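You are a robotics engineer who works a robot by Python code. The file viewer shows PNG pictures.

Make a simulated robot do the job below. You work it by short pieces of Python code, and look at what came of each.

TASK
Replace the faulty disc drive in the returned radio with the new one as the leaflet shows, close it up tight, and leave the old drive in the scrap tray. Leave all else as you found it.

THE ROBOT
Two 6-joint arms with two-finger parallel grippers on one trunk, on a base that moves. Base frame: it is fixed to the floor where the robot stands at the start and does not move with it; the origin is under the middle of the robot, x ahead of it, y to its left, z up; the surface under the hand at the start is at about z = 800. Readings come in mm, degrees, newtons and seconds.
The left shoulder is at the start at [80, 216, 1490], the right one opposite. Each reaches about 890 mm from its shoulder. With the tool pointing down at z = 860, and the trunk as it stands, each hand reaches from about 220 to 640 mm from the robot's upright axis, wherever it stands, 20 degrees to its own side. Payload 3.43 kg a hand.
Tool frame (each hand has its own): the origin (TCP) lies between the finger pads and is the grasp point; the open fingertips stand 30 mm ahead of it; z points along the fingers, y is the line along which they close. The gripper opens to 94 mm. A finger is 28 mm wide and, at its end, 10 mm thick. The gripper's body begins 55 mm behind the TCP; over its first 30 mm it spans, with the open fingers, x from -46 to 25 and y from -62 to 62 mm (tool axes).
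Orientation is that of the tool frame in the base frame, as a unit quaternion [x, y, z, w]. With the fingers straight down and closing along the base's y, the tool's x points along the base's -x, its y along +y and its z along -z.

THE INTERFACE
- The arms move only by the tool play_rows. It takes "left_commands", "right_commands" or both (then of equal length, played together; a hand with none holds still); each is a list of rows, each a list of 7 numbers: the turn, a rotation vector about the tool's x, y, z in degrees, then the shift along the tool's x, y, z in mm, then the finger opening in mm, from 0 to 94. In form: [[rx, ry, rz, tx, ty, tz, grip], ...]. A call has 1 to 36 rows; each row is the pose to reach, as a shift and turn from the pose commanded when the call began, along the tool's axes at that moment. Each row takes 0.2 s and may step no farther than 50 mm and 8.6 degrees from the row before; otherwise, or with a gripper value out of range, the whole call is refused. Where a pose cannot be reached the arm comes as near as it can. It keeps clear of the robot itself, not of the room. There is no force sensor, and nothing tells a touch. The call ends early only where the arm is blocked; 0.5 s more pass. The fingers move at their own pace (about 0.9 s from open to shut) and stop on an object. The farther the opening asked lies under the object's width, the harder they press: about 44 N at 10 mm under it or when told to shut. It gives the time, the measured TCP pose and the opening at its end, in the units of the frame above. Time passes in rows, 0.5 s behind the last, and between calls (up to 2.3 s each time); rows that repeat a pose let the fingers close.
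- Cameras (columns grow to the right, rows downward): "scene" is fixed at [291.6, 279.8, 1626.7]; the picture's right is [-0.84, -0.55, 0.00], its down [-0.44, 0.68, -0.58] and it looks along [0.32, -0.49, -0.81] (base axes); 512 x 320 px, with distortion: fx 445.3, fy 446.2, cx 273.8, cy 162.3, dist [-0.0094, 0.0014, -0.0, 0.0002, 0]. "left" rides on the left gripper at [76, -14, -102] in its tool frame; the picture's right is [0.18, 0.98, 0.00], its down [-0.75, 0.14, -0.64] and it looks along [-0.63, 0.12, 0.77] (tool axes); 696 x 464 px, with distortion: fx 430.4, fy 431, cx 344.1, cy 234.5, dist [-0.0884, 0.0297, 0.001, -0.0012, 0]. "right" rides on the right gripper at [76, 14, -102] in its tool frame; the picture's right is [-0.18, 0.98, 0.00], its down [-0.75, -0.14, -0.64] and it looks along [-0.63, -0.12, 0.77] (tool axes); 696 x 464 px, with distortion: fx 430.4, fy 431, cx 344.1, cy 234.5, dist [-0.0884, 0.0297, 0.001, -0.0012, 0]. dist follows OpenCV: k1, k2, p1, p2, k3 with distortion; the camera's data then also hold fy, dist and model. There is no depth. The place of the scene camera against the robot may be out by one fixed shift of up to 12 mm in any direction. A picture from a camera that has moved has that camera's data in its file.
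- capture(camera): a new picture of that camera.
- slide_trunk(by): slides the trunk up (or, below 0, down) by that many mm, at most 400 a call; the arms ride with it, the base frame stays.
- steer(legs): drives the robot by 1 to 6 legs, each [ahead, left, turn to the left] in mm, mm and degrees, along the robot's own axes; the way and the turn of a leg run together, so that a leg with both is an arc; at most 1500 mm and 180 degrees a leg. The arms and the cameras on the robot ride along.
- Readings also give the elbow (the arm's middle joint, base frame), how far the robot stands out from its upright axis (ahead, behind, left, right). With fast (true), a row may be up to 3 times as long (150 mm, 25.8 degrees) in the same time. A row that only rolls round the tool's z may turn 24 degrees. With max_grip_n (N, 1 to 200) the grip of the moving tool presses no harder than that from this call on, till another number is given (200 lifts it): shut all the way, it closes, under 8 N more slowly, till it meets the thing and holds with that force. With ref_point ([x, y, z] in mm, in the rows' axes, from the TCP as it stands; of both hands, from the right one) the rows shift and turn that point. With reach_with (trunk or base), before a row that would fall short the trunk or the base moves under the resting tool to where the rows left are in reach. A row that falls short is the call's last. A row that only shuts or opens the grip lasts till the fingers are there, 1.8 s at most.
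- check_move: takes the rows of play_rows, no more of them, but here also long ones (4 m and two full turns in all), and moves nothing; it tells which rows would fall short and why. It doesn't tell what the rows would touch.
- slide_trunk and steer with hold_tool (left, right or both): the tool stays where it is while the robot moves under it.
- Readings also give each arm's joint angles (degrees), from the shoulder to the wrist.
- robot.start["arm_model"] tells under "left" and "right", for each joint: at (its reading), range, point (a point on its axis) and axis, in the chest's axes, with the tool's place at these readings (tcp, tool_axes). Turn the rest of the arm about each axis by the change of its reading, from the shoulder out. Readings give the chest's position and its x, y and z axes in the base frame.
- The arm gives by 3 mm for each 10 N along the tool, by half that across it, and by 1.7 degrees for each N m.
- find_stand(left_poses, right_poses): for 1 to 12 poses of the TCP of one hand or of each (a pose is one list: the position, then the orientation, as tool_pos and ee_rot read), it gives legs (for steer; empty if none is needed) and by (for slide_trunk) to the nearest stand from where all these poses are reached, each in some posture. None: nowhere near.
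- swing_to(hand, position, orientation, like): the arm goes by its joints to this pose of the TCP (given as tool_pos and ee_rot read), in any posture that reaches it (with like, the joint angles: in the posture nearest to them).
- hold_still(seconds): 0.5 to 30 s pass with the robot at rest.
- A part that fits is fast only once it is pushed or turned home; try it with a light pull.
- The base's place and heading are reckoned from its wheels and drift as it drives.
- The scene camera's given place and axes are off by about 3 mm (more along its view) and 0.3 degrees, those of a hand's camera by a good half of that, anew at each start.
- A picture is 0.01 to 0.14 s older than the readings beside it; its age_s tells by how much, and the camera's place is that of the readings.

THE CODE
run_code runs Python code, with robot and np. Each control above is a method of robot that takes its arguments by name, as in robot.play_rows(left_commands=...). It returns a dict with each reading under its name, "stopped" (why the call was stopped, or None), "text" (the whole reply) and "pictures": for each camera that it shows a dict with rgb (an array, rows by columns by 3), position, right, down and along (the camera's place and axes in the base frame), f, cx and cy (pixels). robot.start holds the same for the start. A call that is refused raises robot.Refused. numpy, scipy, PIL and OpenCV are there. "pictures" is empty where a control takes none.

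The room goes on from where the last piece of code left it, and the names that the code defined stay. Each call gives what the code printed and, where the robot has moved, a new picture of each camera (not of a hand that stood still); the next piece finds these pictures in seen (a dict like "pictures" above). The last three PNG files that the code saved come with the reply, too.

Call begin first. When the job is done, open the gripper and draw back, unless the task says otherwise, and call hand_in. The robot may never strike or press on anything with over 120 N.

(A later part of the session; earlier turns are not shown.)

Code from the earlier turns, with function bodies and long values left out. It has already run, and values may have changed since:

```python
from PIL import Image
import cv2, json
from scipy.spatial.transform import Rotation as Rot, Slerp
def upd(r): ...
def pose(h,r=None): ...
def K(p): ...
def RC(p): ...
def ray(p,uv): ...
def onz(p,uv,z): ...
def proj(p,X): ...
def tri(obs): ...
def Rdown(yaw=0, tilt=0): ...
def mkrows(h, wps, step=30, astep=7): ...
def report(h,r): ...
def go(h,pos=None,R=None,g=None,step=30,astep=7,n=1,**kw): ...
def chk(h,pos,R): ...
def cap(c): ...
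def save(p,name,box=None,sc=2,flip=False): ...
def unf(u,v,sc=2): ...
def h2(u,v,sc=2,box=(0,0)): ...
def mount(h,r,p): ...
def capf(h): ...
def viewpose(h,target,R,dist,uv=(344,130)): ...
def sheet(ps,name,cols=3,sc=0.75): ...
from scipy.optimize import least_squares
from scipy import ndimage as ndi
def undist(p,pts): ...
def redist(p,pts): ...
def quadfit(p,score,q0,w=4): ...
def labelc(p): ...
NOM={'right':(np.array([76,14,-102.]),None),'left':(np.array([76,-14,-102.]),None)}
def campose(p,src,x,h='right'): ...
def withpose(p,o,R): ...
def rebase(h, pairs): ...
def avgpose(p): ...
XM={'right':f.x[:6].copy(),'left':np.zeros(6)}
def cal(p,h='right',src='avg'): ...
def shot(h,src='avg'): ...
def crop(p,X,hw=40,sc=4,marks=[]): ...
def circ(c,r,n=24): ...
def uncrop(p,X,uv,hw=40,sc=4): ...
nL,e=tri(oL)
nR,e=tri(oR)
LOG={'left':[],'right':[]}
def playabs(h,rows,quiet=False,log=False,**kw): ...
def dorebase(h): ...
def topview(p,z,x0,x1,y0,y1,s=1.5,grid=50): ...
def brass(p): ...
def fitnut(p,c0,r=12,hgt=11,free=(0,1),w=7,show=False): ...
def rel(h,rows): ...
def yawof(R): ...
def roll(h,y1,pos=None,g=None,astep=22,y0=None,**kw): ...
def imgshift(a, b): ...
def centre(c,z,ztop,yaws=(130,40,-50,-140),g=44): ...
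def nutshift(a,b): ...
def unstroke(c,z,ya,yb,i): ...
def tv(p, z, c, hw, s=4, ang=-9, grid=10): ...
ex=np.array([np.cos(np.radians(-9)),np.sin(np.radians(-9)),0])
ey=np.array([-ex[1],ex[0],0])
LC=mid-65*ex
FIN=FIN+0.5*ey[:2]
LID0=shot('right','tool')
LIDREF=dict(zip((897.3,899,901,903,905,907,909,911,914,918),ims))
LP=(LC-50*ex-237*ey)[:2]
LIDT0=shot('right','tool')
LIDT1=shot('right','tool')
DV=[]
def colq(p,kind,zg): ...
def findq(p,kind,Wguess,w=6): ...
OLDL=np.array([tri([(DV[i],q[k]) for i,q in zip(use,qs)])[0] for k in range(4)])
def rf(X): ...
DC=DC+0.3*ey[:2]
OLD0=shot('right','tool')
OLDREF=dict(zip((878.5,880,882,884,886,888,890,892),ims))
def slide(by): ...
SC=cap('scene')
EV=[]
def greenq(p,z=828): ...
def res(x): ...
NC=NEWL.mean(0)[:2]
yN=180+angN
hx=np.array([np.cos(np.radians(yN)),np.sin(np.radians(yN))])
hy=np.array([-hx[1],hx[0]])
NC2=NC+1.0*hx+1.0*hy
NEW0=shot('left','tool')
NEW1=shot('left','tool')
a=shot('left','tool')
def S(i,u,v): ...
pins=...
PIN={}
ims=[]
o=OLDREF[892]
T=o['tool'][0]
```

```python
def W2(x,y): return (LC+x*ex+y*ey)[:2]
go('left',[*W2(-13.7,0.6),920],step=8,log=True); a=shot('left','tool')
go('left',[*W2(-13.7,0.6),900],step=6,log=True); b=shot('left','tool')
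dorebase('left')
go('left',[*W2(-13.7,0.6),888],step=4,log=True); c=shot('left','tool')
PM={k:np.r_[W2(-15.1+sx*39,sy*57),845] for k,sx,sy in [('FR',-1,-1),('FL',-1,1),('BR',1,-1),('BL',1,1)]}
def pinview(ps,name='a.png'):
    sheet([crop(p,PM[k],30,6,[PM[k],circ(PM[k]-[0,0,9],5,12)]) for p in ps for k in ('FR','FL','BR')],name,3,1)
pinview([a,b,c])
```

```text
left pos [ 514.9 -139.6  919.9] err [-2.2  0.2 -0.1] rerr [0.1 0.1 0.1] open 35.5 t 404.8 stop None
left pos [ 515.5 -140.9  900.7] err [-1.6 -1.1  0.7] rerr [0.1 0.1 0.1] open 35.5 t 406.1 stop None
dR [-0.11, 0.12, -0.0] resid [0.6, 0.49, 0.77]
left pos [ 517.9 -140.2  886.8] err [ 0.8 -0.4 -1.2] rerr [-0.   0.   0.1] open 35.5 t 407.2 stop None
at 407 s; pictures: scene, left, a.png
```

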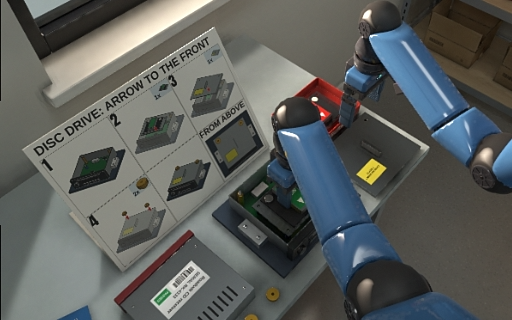

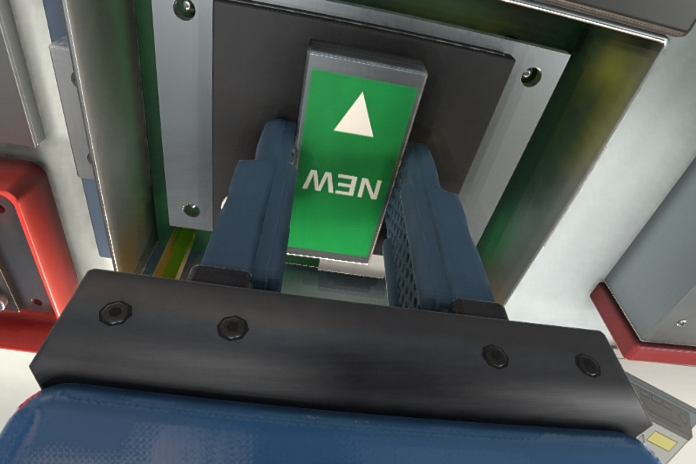

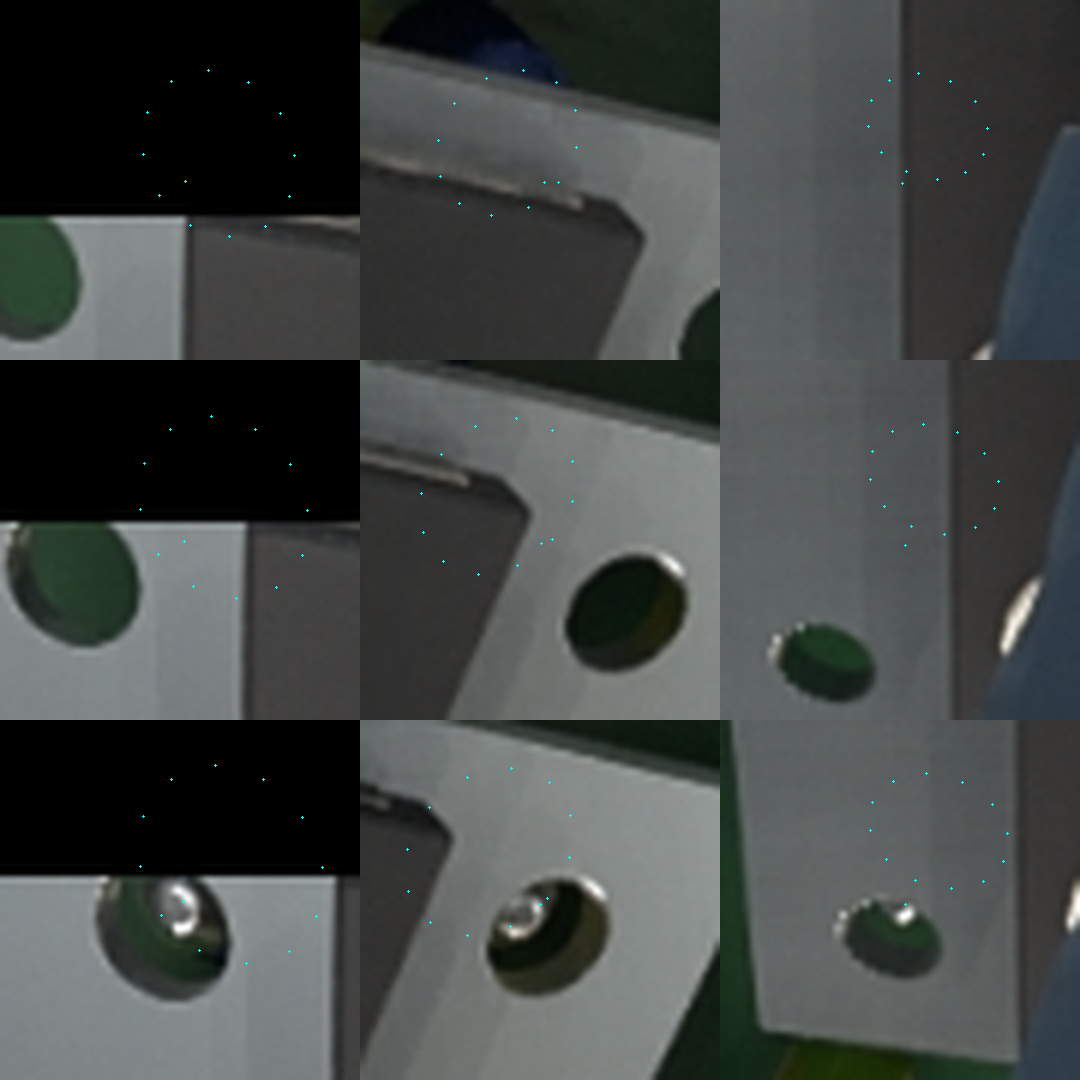

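```python
ND=W2(-13.7,0.6); ims=[]
for z in (886,884,882,880,878,876,874):
    go('left',[*ND,z]); ims.append(shot('left','tool'))
    if pose('left')[0][2]-z>3.5: break
pinview([ims[1],ims[len(ims)//2],ims[-1]])
```

```text
left pos [ 518.3 -140.1  885.2] err [ 1.2 -0.3 -0.8] rerr [-0.   0.   0.1] open 35.5 t 407.7 stop None
left pos [ 516.5 -140.4  883.3] err [-0.6 -0.6 -0.7] rerr [-0.   0.   0.1] open 35.5 t 408.3 stop None
left pos [ 518.3 -141.2  882.1] err [ 1.2 -1.4  0.1] rerr [-0.  -0.1  0.1] open 35.5 t 409.2 stop None
left pos [ 517.6 -140.   880.2] err [ 0.5 -0.2  0.2] rerr [ 0.1 -0.   0.1] open 35.5 t 409.7 stop None
left pos [ 517.2 -140.3  876.5] err [ 0.1 -0.5 -1.5] rerr [ 0.1 -0.1  0.1] open 35.5 t 410.2 stop None
left pos [ 517.2 -140.4  876.1] err [ 0.1 -0.6  0.1] rerr [-0.  -0.3  0.1] open 35.5 t 410.7 stop None
left pos [ 516.5 -140.   877.5] err [-0.6 -0.2  3.5] rerr [-0.1 -0.3  0.2] open 35.5 t 411.2 stop None
at 411 s; pictures: scene, left, a.png
```

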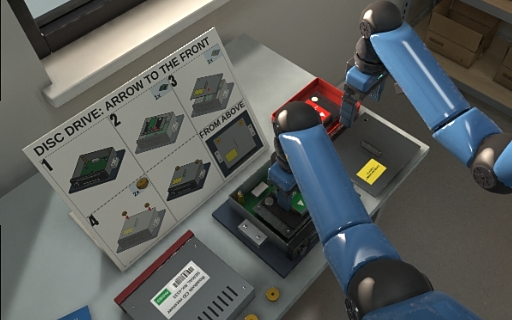

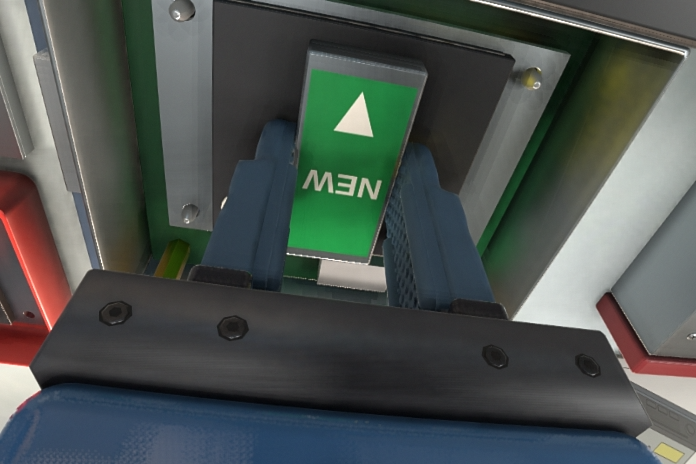

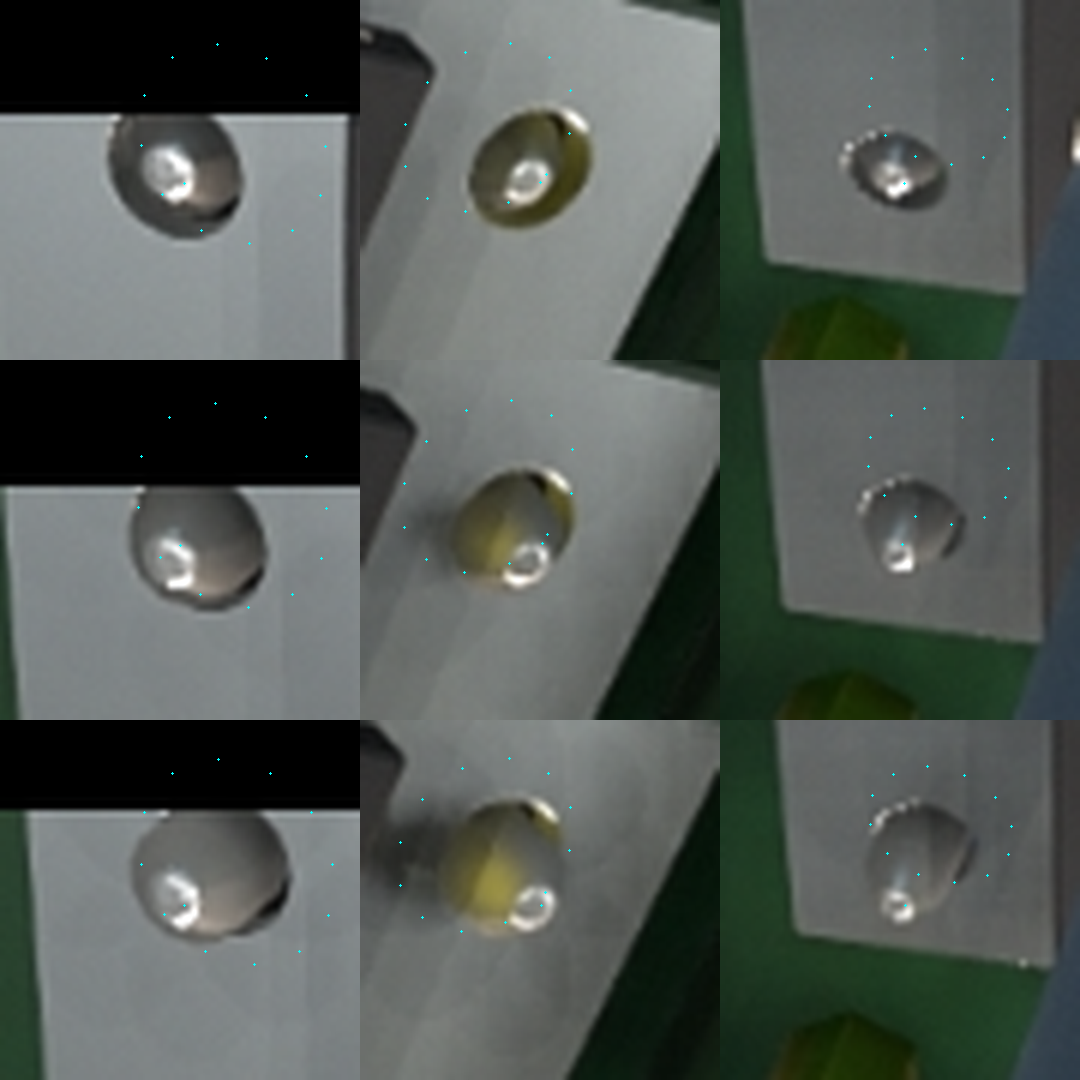

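```python
go('left',[*ND,871.5]); a=shot('left','tool'); print('flow',imgshift(ims[-1],a))
go('left',[*ND,876.5]); go('left',g=54,n=4); b=shot('left','tool')
go('left',[*ND,900],step=8); go('left',[*ND,930],g=94); c=shot('left','tool')
go('left',[500,340,930],Rdown(0),step=28)
sheet([b,c],'a.png',2,1)
```

```text
left pos [ 516.6 -140.1  877.4] err [-0.5 -0.3  5.9] rerr [-0.1 -0.3  0.2] open 35.5 t 411.6 stop None
flow 0.25293099880218506
left pos [ 516.7 -140.   877.5] err [-0.4 -0.2  1. ] rerr [-0.1 -0.3  0.2] open 35.5 t 412.3 stop None
left pos [ 517.6 -138.6  875.3] err [ 0.5  1.2 -1.2] rerr [-0.1 -0.3  0.2] open 54.2 t 413.8 stop None
left pos [ 518.  -138.8  900. ] err [0.9 1.  0. ] rerr [-0.1 -0.3  0.2] open 54.2 t 415.2 stop None
left pos [ 517.1 -138.   929. ] err [-0.   1.8 -1. ] rerr [-0.1 -0.2  0.2] open 93.9 t 416.1 stop None
left pos [500.6 341.2 930.5] err [0.6 1.2 0.5] rerr [ 0.3 -0.   0.1] open 93.9 t 420.1 stop None
at 420 s; pictures: scene, left, a.png
```

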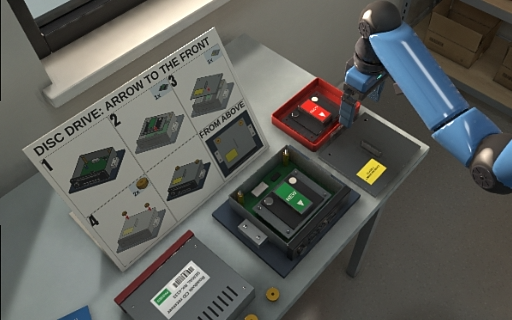

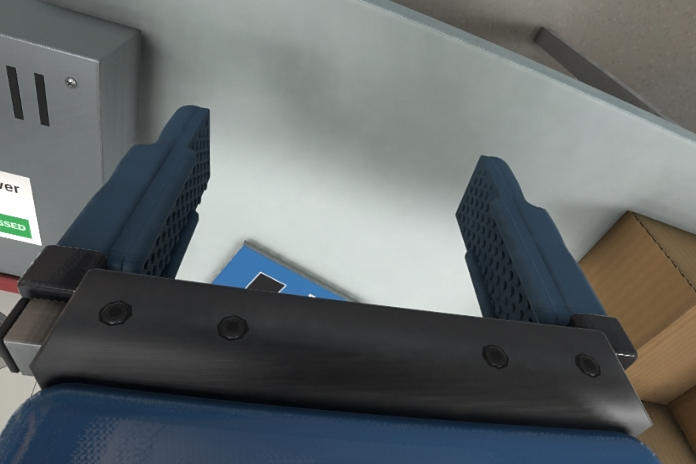

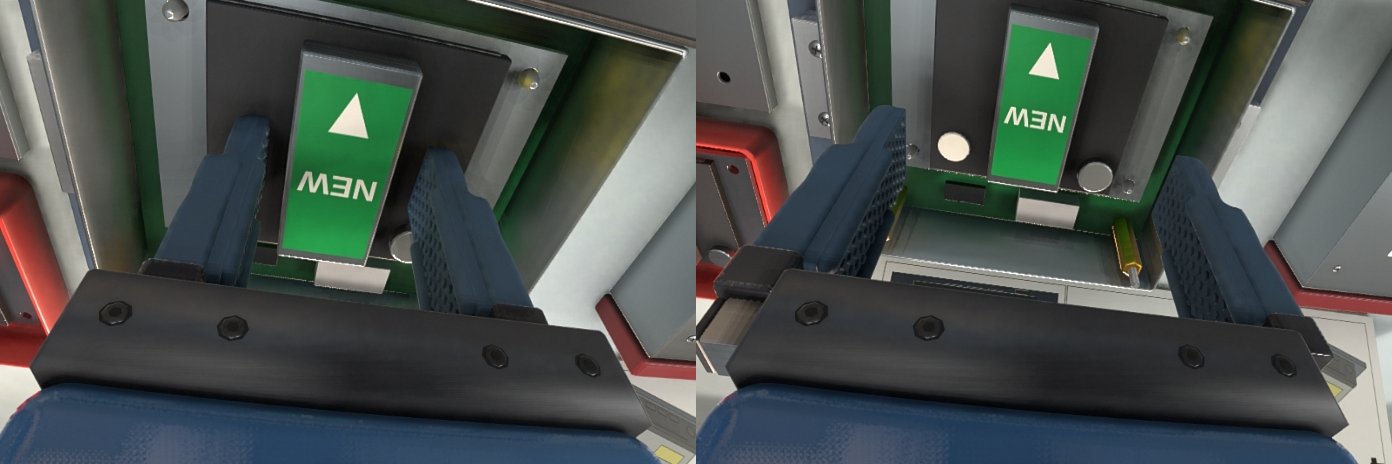

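```python
slide(100)
NV=[]
for pos,y in [([500,-140,960],-9),([520,-110,930],81),([520,-150,930],150),([520,-165,930],-99),([485,-135,930],-9)]:
    roll('right',y,pos=pos,log=True); NV.append(shot('right','tool'))
dorebase('right')
use=[0,2,4]; qs=[findq(NV[i],'green',OLDL) for i in use]
NL=np.array([tri([(NV[i],q[k]) for i,q in zip(use,qs)])[0] for k in range(4)]); print(rf(NL)); print(rf(OLDL))
sheet([DV[2],NV[1],DV[4],NV[3],DV[5],NV[4]],'a.png',2,1)
```

```text
chest [1.7, 0.3, 1489.8] 97.79999999999995 None
left pos [ 501.7  339.2 1030.1] err [ 1.7 -0.8  0.1] rerr [-0.  -0.1  0.1] open 93.9 t 421.8 stop None
right pos [ 498.  -389.4 1022.6] err [-2.   0.6 -2.4] rerr [-0.2  0.  -0.1] open 94.0 t 421.8 stop None
right pos [ 497.5 -139.3  960.2] err [-2.5  0.7  0.2] rerr [-0.1  0.  -0.1] open 94.0 t 424.2 stop None
right pos [ 516.8 -109.2  929.4] err [-3.2  0.8 -0.6] rerr [-0.  -0.3 -0.2] open 94.0 t 426.9 stop None
right pos [ 517.1 -149.7  930.1] err [-2.9  0.3  0.1] rerr [ 0.4 -0.3 -0.2] open 94.0 t 429.0 stop None
right pos [ 517.5 -164.7  930.5] err [-2.5  0.3  0.5] rerr [0.1 0.1 0.2] open 94.0 t 435.9 stop None
right pos [ 483.8 -133.2  930.2] err [-1.2  1.8  0.2] rerr [ 0.1 -0.   0.1] open 94.0 t 438.6 stop None
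dR [0.18, 0.03, 0.05] resid [0.68, 0.56, 0.42]
[[-49.3 -15.3 859.2]
 [-49.1  16.  859.1]
 [ 19.7  16.  859.1]
 [ 19.6 -15.6 859.1]]
[[-48.8 -15.9 858.2]
 [-48.6  15.6 858.1]
 [ 20.5  15.7 858.3]
 [ 20.4 -16.2 858.5]]
at 439 s; pictures: scene, right, left, a.png
```

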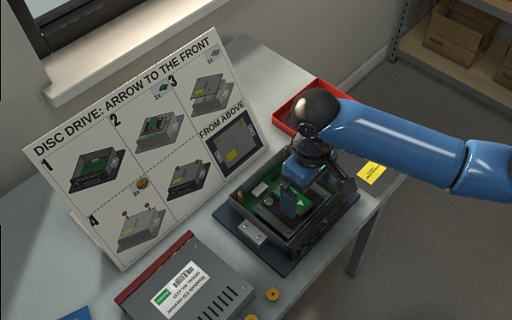

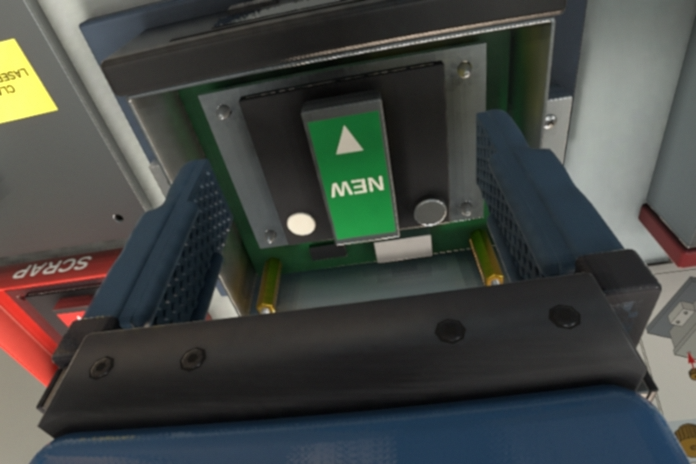

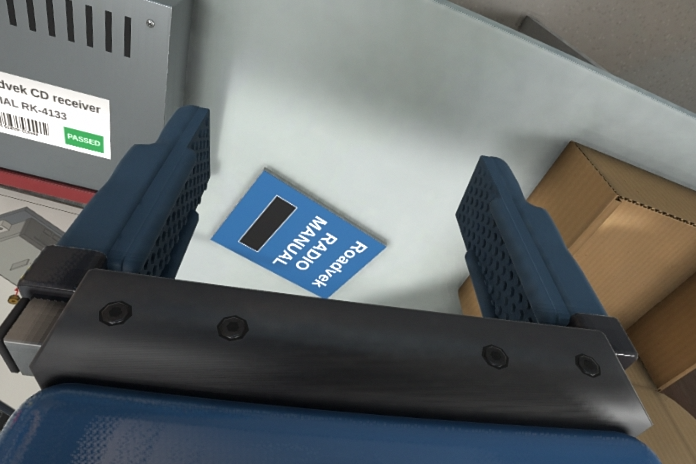

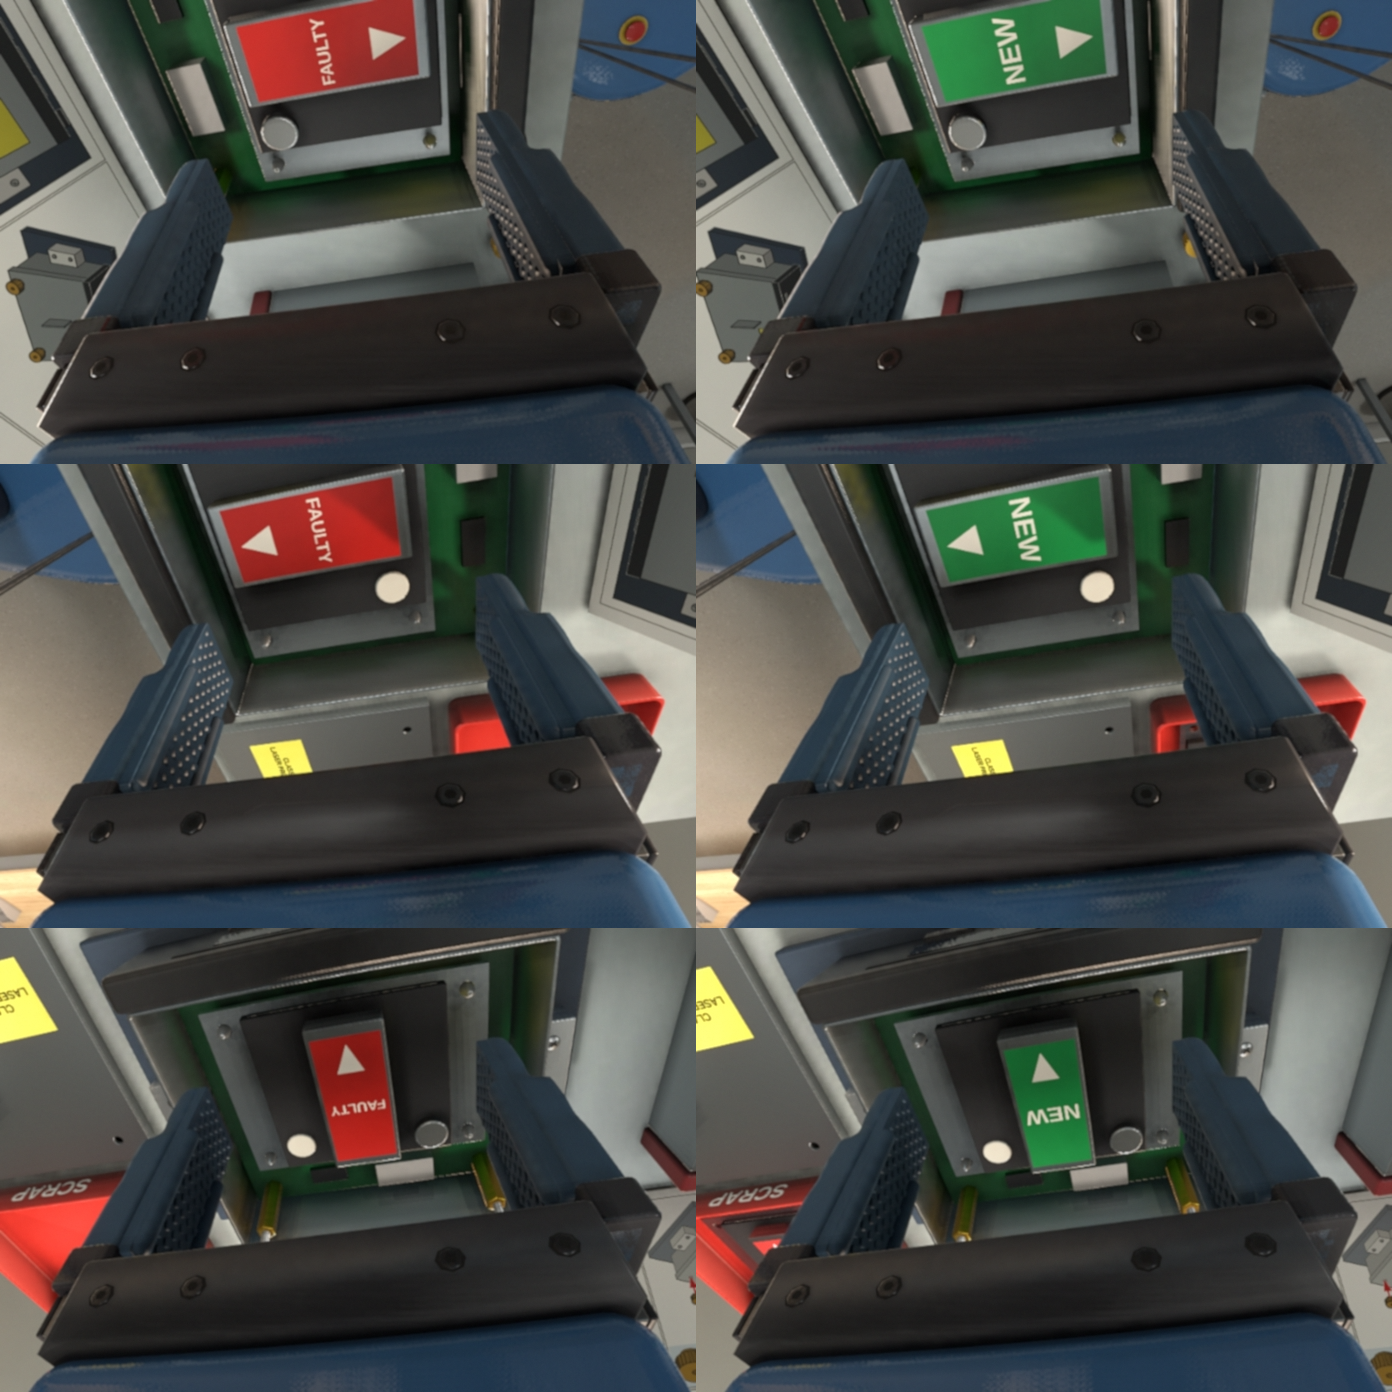

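```python
pairs=[(DV[2],NV[1],'FL'),(DV[2],NV[1],'BL'),(DV[4],NV[3],'FR'),(DV[4],NV[3],'BR'),(DV[5],NV[4],'BL')]
sheet([crop(a_,PM[k]-[0,0,4],20,8) for a_,b_,k in pairs]+[crop(b_,PM[k]-[0,0,4],20,8) for a_,b_,k in pairs],'a.png',5,1)
go('right',[*LP,940],Rdown(-9),g=24,step=25,log=True)
go('right',[*LP,870],step=15,log=True)
go('right',[*LP,844],step=6,log=True)
a=shot('right','tool')
def lidfeat(p):
    # label's two rear corners, as pixels
    im=p['rgb'].astype(float); s=(im[...,0]+im[...,1])/2-im[...,2]; m=((s>45)&(im[...,1]>0.8*im[...,0])).astype(np.uint8); m[200:]=0
    c=max(cv2.findContours(m,cv2.RETR_EXTERNAL,cv2.CHAIN_APPROX_NONE)[0],key=cv2.contourArea)
    q=cv2.approxPolyDP(cv2.convexHull(c),8,True)[:,0].astype(float); q=q[np.argsort(np.arctan2(*(q-q.mean(0)).T[::-1]))]
    q[:2,1]=8; q[0]=q[3]+(q[0]-q[3])*0.9; q[1]=q[2]+(q[1]-q[2])*0.9
    lines=[]
    for i in (1,2,3):
        A_,B_=q[i],q[(i+1)%4]; t=(B_-A_)/np.linalg.norm(B_-A_); n=np.array([-t[1],t[0]]); pts=[]
        for k in np.linspace(.12,.88,30):
            c_=A_+(B_-A_)*k; ks=np.arange(-5,5.01,.25); xy=c_+ks[:,None]*n; g_=np.gradient(ndi.map_coordinates(s,[xy[:,1],xy[:,0]],order=1))**2; pts.append(c_+n*(g_@ks)/g_.sum())
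        u=undist(p,pts); mm=u.mean(0); d=np.linalg.svd(u-mm)[2][1]; lines.append(np.r_[d,-d@mm])
    cs=[np.cross(lines[0],lines[1]),np.cross(lines[1],lines[2])]
    return redist(p,[c[:2]/c[2] for c in cs])
def lidintool(p):
    uv=lidfeat(p); t,M=NOM['right']; x=XM['right']; q=withpose(p,t+x[:3],M@Rot.from_rotvec(np.radians(x[3:])).as_matrix())
    P_=np.array([onz(q,u,32.3) for u in uv]); return P_[:,:2].round(2).tolist(), round(float(np.linalg.norm(P_[0]-P_[1])),2)
for n,p in [('LID0',LID0),('918',LIDREF[918]),('T0',LIDT0),('T1',LIDT1),('now',a)]: print(n,lidintool(p))
```

```text
right pos [ 442.8 -368.1  940.8] err [-1.3  0.7  0.8] rerr [-0.1  0.   0.2] open 24.3 t 441.2 stop None
right pos [ 444.3 -368.6  871.1] err [0.2 0.2 1.1] rerr [-0.1  0.   0.2] open 24.3 t 442.6 stop None
right pos [ 444.8 -369.1  842.8] err [ 0.7 -0.3 -1.2] rerr [-0.1  0.   0.2] open 24.3 t 444.0 stop None
LID0 ([[15.4, 74.15], [15.46, 14.84]], 59.32)
918 ([[15.57, 74.07], [15.46, 14.79]], 59.28)
T0 ([[15.43, 74.2], [15.3, 14.74]], 59.45)
T1 ([[15.24, 73.89], [15.24, 14.32]], 59.57)
now ([[15.43, 75.14], [15.21, 15.65]], 59.49)
at 444 s; pictures: scene, right, a.png
```

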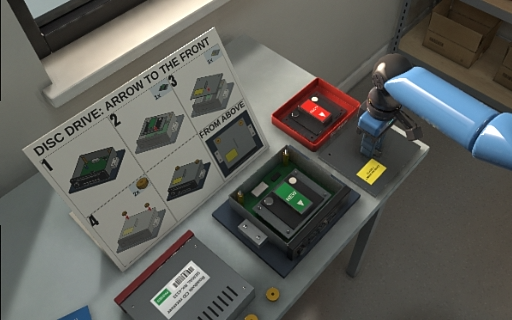

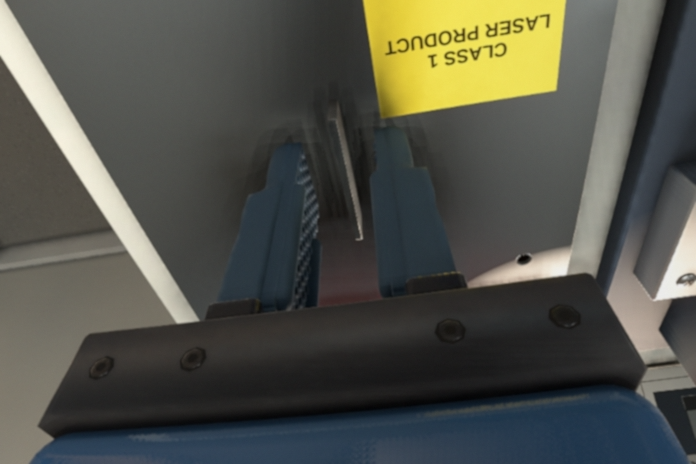

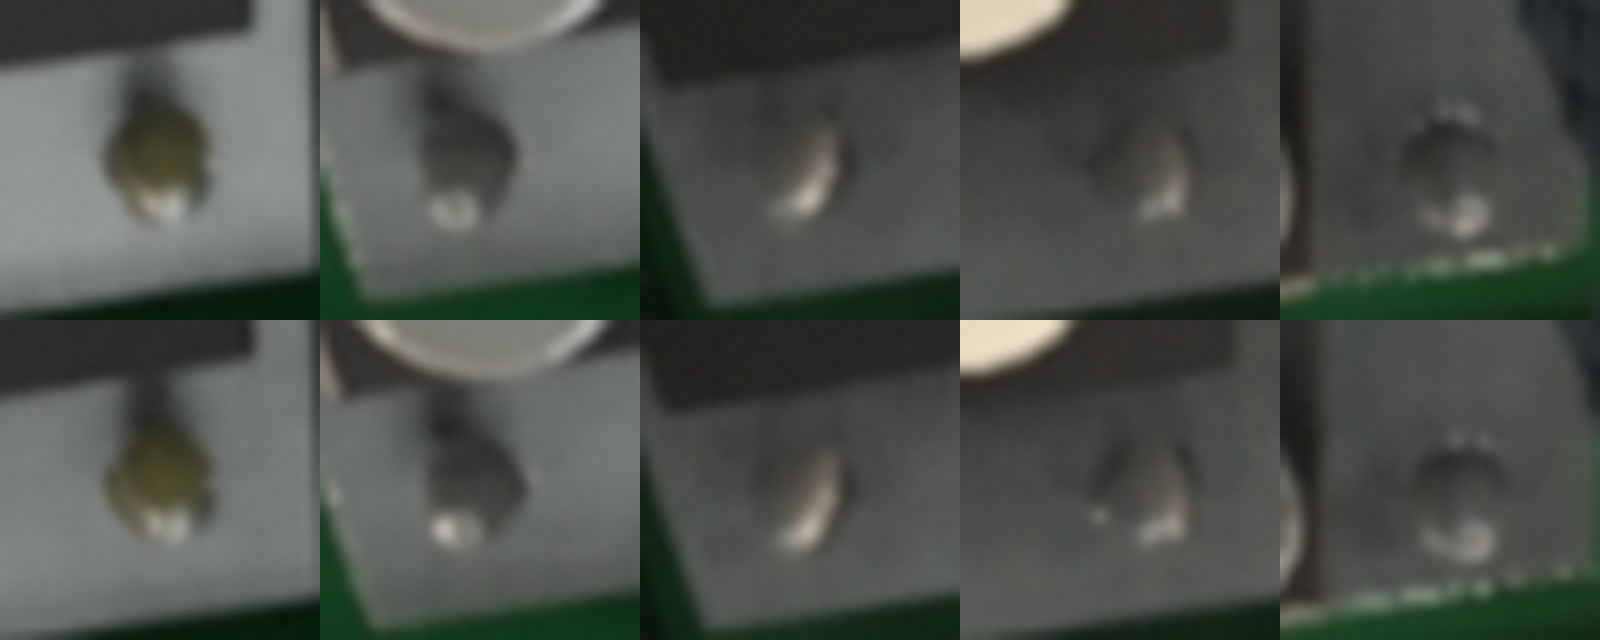

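```python
LP2=LP+0.8*ey[:2]
go('right',[*LP2,844]); go('right',g=0); a=shot('right','tool'); print(lidintool(a))
go('right',[*LP2,865],step=5); go('right',[*LP2,940],step=15)
go('right',[*FIN,940],step=15,log=True); go('right',[*FIN,918],step=5,log=True)
b=shot('right','tool'); print(lidintool(b))
def relpose(ref,cur,show=None):
    # translation of the hand now relative to ref, from background features (table plane and cradle), ignoring the held lid
    A_=cv2.cvtColor(ref['rgb'],cv2.COLOR_RGB2GRAY); B_=cv2.cvtColor(cur['rgb'],cv2.COLOR_RGB2GRAY)
    m=np.zeros_like(A_); m[5:335,612:692]=255; m[240:275,578:692]=255; m[280:340,600:660]=0
    pts=cv2.goodFeaturesToTrack(A_,20,0.05,6,mask=m)
    q,st,_=cv2.calcOpticalFlowPyrLK(A_,B_,pts,None,winSize=(15,15),maxLevel=2)
    for a_,b_ in zip(pts[:,0],q[:,0]): print(a_,b_-a_)
relpose(LIDREF[918],b)
sheet([LIDREF[918],b],'a.png',2,1)
```

```text
right pos [ 445.  -368.8  843.9] err [ 0.7 -0.8 -0.1] rerr [-0.1 -0.1  0.2] open 24.3 t 444.4 stop None
right pos [ 445.1 -368.7  843.5] err [ 0.8 -0.7 -0.5] rerr [-0.  -0.   0.2] open 2.1 t 445.4 stop None
([[15.42, 74.01], [15.17, 14.68]], 59.33)
right pos [ 443.9 -367.9  865.9] err [-0.4  0.1  0.9] rerr [-0.  -0.   0.2] open 2.1 t 446.7 stop None
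right pos [ 443.3 -367.   939.4] err [-1.   1.  -0.6] rerr [-0.  -0.1  0.2] open 2.1 t 448.1 stop None
right pos [ 531.5 -141.6  939.1] err [-1.1  1.1 -0.9] rerr [-0.  -0.   0.2] open 2.1 t 451.8 stop None
right pos [ 533.1 -143.5  918.7] err [ 0.5 -0.8  0.7] rerr [-0.  -0.   0.2] open 2.1 t 453.1 stop None
([[15.36, 74.04], [15.21, 14.77]], 59.28)
[665. 320.] [-2.  -2.6]
[681. 301.] [-1.9 -2.7]
[653. 242.] [-2.1 -2.6]
[677. 150.] [-2.4 -2.3]
[671. 167.] [-2.3 -2.6]
[647. 243.] [-2.  -2.5]
[584. 272.] [0.  0.1]
[685. 150.] [-2.5 -2.4]
at 453 s; pictures: scene, right, a.png
```

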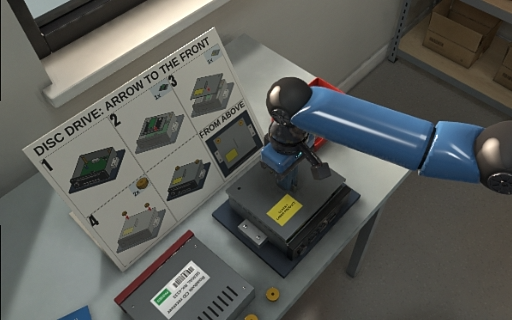

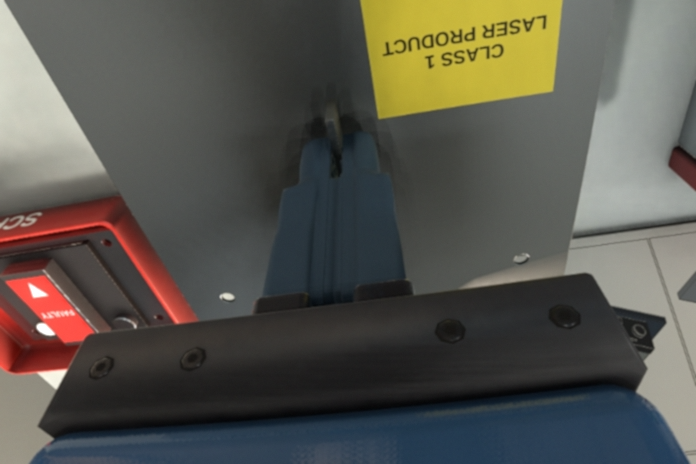

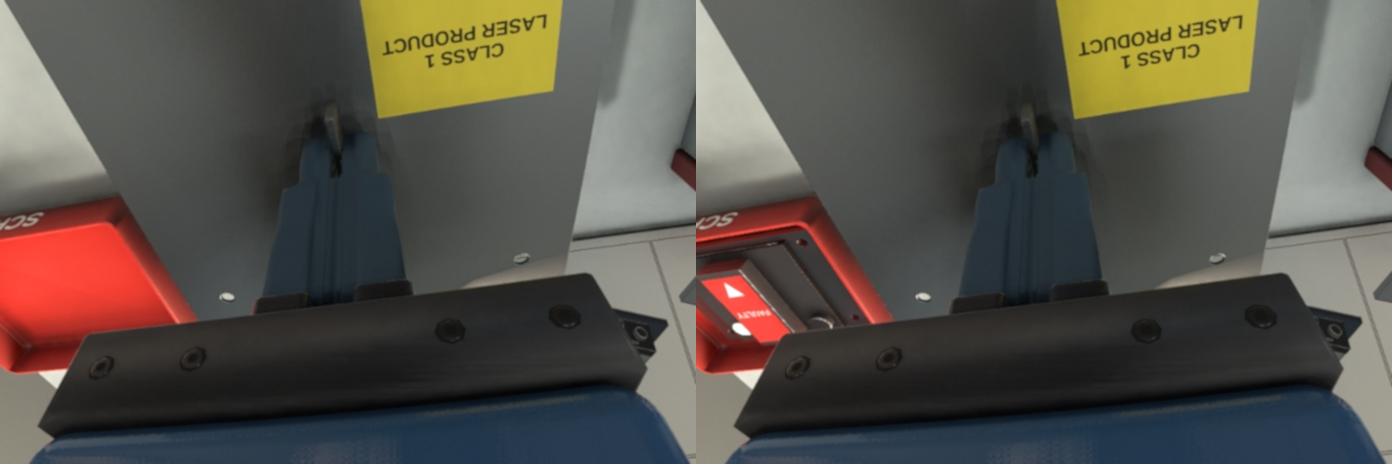

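```python
def leafpt(p,uv):
    # leaflet plane
    P1,P2,P3=np.array([744.6,-126.3,925.7]),np.array([765.6,5,927.]),np.array([668,-150,803.])
    n=np.cross(P2-P1,P3-P1); o,d=ray(p,uv); return o+d*((P1-o)@n)/(d@n)
def lidoffset(ref,cur):
    A_=cv2.cvtColor(ref['rgb'],cv2.COLOR_RGB2GRAY); B_=cv2.cvtColor(cur['rgb'],cv2.COLOR_RGB2GRAY)
    Xs=[];U=[]
    for (r0,r1,c0,c1),fn,n in [((100,200,660,690),lambda u:onz(ref,u,825),4),((240,330,625,690),lambda u:leafpt(ref,u),5),((190,232,8,112),lambda u:onz(ref,u,815),6),((355,385,8,45),lambda u:onz(ref,u,825),1)]:
        m=np.zeros_like(A_); m[r0:r1,c0:c1]=255
        pts=cv2.goodFeaturesToTrack(A_,n,0.1,6,mask=m)
        q,st,_=cv2.calcOpticalFlowPyrLK(A_,B_,pts,None,winSize=(13,13),maxLevel=2)
        for a_,b_ in zip(pts[:,0],q[:,0]):
            if np.linalg.norm(a_-b_)>0.25 or 1: Xs.append(fn(a_)); U.append(b_)
    Xs=np.array(Xs);U=np.array(U); T=ref['tool'][0]; o=np.array(ref['position']); R=RC(ref)
    def rs(x):
        Q=Rot.from_rotvec(np.radians(x[3:])); q=withpose(ref,T+x[:3]+Q.apply(o-T),Q.as_matrix()@R)
        return np.r_[(proj(q,Xs)-U).ravel()/0.3,x[:3]/3,x[3:]/0.15]
    f=least_squares(rs,np.zeros(6),loss='soft_l1'); x=f.x; Q=Rot.from_rotvec(np.radians(x[3:]))
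    hs=[x[:3]+Q.apply(h_-T)-(h_-T) for h_ in (np.r_[nR[:2],T[2]-32],np.r_[nL[:2],T[2]-32])]
    print('dpose',x.round(2).tolist(),'holes',np.round(hs,2).tolist(),'rms',round(float(np.sqrt(np.mean(f.fun**2))),2)); return np.mean(hs,0),x
d,x=lidoffset(LIDREF[918],b)
F2=FIN-d[:2]
go('right',[*F2,911],step=3); c=shot('right','tool'); d,x=lidoffset(LIDREF[911],c)
def holeview(ps,name='a.png'):
    sheet([p['rgb'][v-20:v+20,u-25:u+25] for p in ps for u,v in ((227,297),(521,259))],name,2,8)
holeview([LIDREF[911],c])
```

```text
dpose [8.22, 31.85, -39.55, -2.18, -9.39, -5.19] holes [[5.15, 26.34, -28.3], [17.58, 23.78, -28.88]] rms 21.99
right pos [ 525.4 -161.8  913.3] err [4.2 6.  2.3] rerr [-0.8 -0.3 -1.3] open 2.5 t 455.6 stop None
dpose [0.59, 14.8, -40.06, -2.02, -8.62, -4.14] holes [[-1.25, 10.18, -29.53], [8.7, 8.22, -30.31]] rms 57.14
at 456 s; pictures: scene, right, a.png
```

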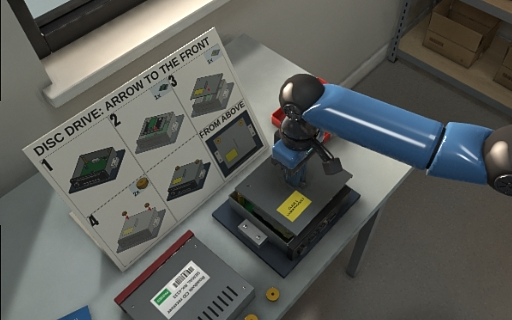

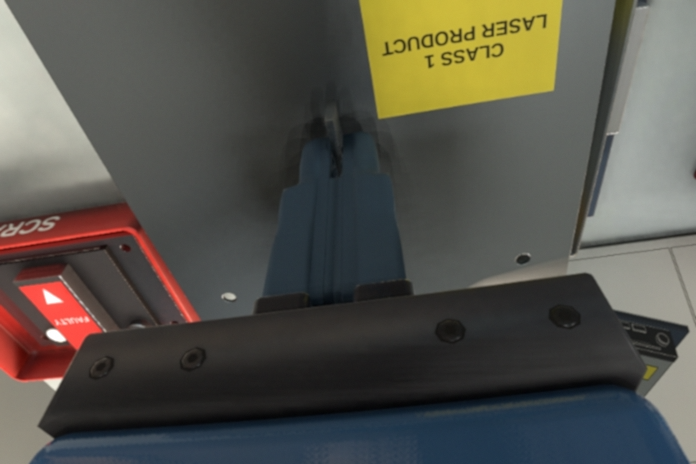

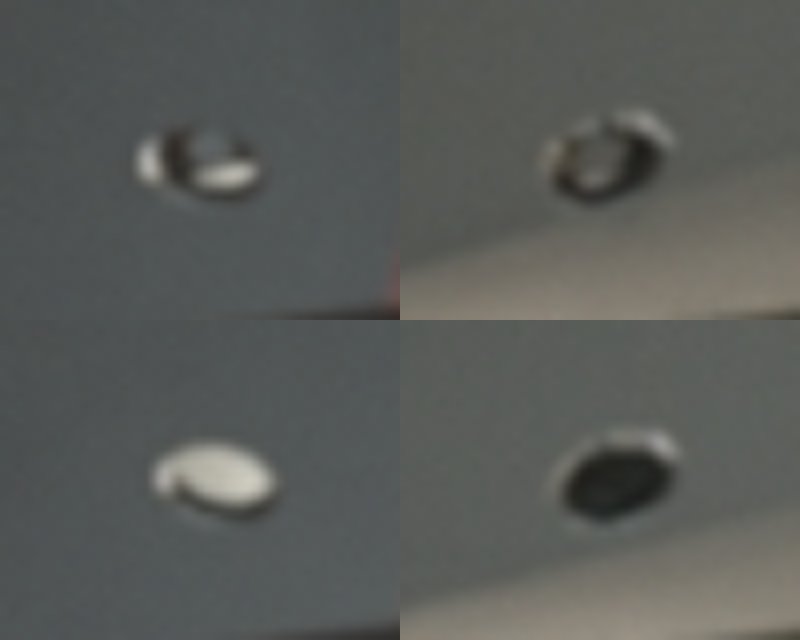

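```python
go('right',[*(F2+(FIN-F2)*0.5),914],step=4)
go('right',[*FIN,918],step=4)
b2=shot('right','tool'); print(lidintool(b2))
relpose(LIDREF[918],b2)
SC2=cap('scene')
sheet([LIDREF[918],b2],'a.png',2,1)
Image.fromarray(np.hstack([cv2.resize(q['rgb'][130:300,190:380],None,fx=4,fy=4,interpolation=cv2.INTER_CUBIC) for q in (SC,SC2)])).save('b.png')
```

```text
right pos [ 526.8 -155.4  914.4] err [-0.1 -0.1  0.4] rerr [-0.  -0.   0.1] open 2.3 t 456.8 stop None
right pos [ 533.2 -142.9  918.3] err [ 0.6 -0.2  0.3] rerr [-0.  -0.   0.1] open 2.3 t 457.9 stop None
([[15.29, 74.11], [15.22, 14.8]], 59.31)
[665. 320.] [-0.8 -0.9]
[681. 301.] [-0.1 -1.5]
[653. 242.] [75.  -2.6]
[677. 150.] [-0.3 -1.1]
[671. 167.] [-0.2 -1.6]
[647. 243.] [-0.4 -1.1]
[584. 272.] [-0.2  0.4]
[685. 150.] [-1.  -1.3]
at 458 s; pictures: scene, right, a.png, b.png
```

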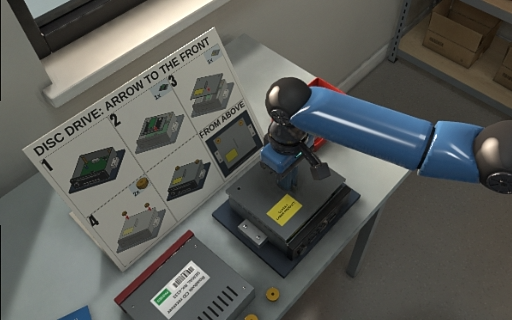

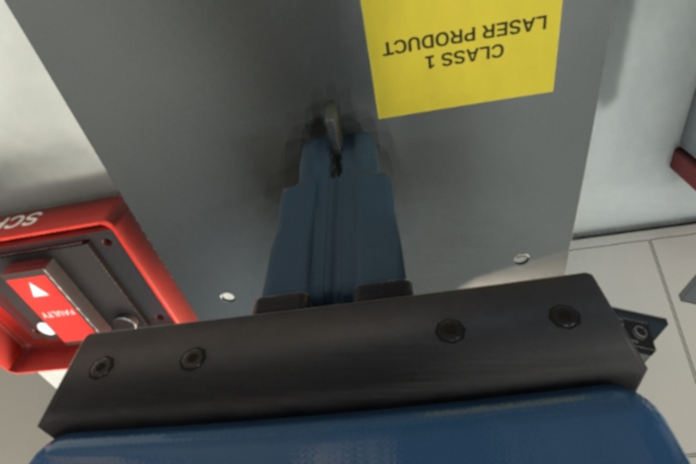

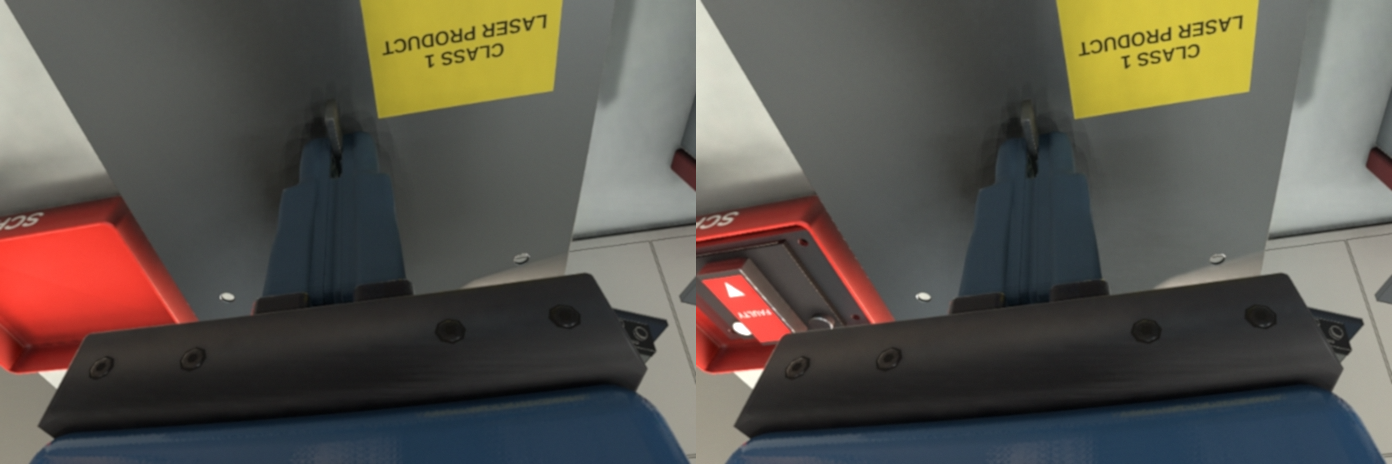

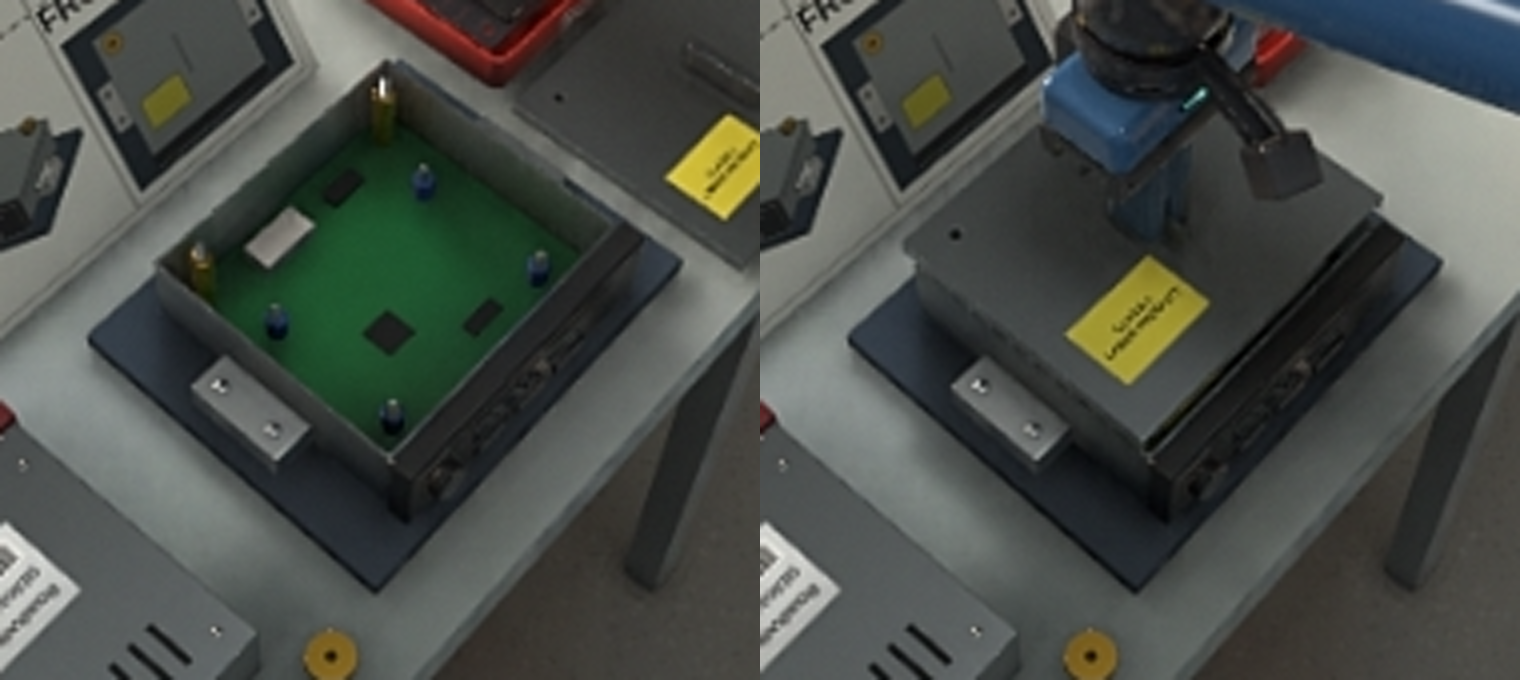

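```python
go('right',[*FIN,914],step=3); go('right',[*FIN,911],step=3); c=shot('right','tool'); relpose(LIDREF[911],c)
holeview([LIDREF[911],c])
```

```text
right pos [ 533.6 -143.   914. ] err [ 1.  -0.3  0. ] rerr [-0.  -0.   0.1] open 2.3 t 458.7 stop None
right pos [ 533.4 -141.5  910.8] err [ 0.8  1.2 -0.2] rerr [-0.  -0.   0.1] open 2.3 t 459.2 stop None
[672. 330.] [-0.9 -1.1]
[688. 310.] [-1.  -1.2]
[688. 155.] [-1.3 -1.7]
[659. 250.] [-0.9 -1.2]
[653. 251.] [-1.  -1.3]
[678. 175.] [-1.3 -1.6]
[585. 272.] [ 0. -0.]
at 459 s; pictures: scene, right, a.png
```

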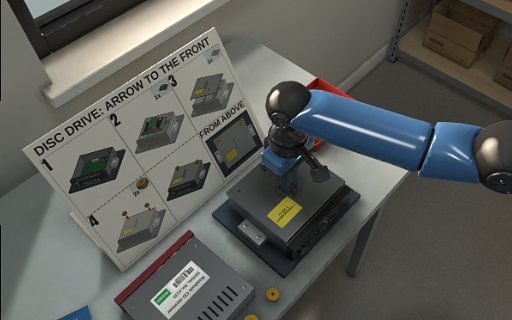

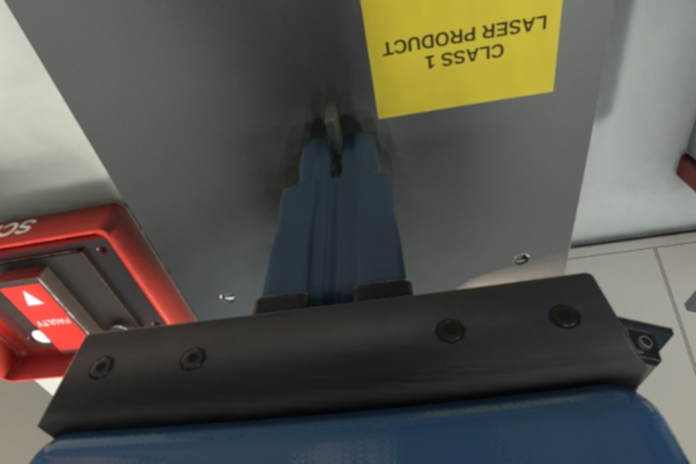

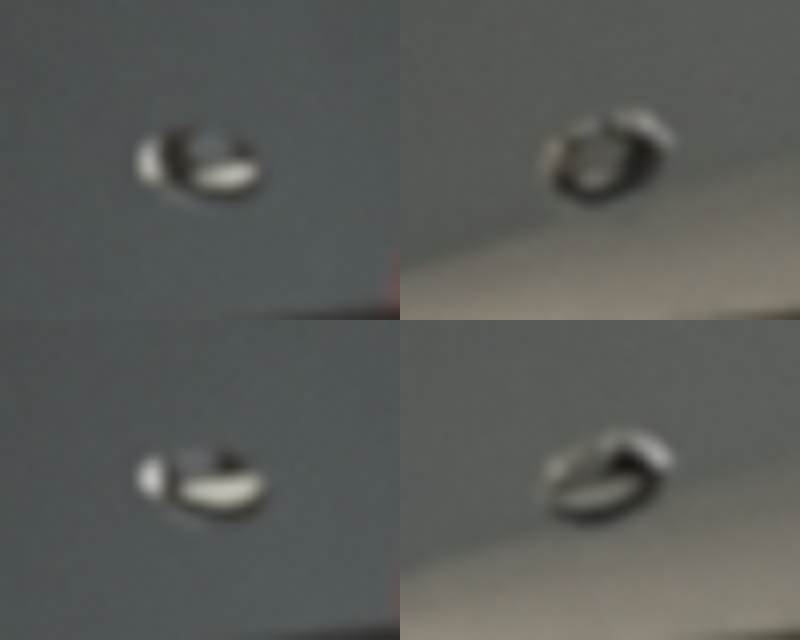

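```python
F3=FIN-0.6*ex[:2]-0.6*ey[:2]; ims=[]
for z in (911,909,907,905,903,901,899,897,895):
    go('right',[*F3,z]); ims.append(shot('right','tool'))
    if pose('right')[0][2]-z>2.6: break
print(lidintool(ims[-1]))
sheet([p['rgb'][v-20:v+25,u-25:u+25] for u,v in ((227,297),(521,259)) for p in ims+[LID0]],'a.png',len(ims)+1,3.2)
```

```text
right pos [ 532.6 -142.6  911. ] err [0.7 0.6 0. ] rerr [-0.  -0.   0.1] open 2.3 t 459.7 stop None
right pos [ 532.4 -142.2  909. ] err [0.5 1.  0. ] rerr [-0.  -0.   0.1] open 2.3 t 460.2 stop None
right pos [ 532.6 -141.6  907. ] err [0.7 1.6 0. ] rerr [-0.  -0.   0.1] open 2.3 t 460.7 stop None
right pos [ 532.8 -142.9  904.8] err [ 0.9  0.3 -0.2] rerr [0.1 0.1 0.1] open 2.3 t 461.2 stop None
right pos [ 531.5 -142.7  901.7] err [-0.4  0.5 -1.3] rerr [-0.  -0.   0.1] open 2.3 t 461.7 stop None
right pos [ 533.6 -142.3  900.9] err [ 1.7  0.9 -0.1] rerr [-0.  -0.   0.1] open 2.3 t 462.2 stop None
right pos [ 532.5 -144.   899.1] err [ 0.6 -0.8  0.1] rerr [-0.  -0.   0.1] open 2.3 t 462.7 stop None
right pos [ 533.5 -142.6  898.5] err [1.6 0.6 1.5] rerr [-0.  -0.   0.1] open 2.3 t 463.3 stop None
right pos [ 533.7 -142.6  898.5] err [1.8 0.6 3.5] rerr [-0.  -0.   0.1] open 2.3 t 463.8 stop None
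([[15.33, 74.07], [15.26, 14.8]], 59.26)
at 464 s; pictures: scene, right, a.png
```

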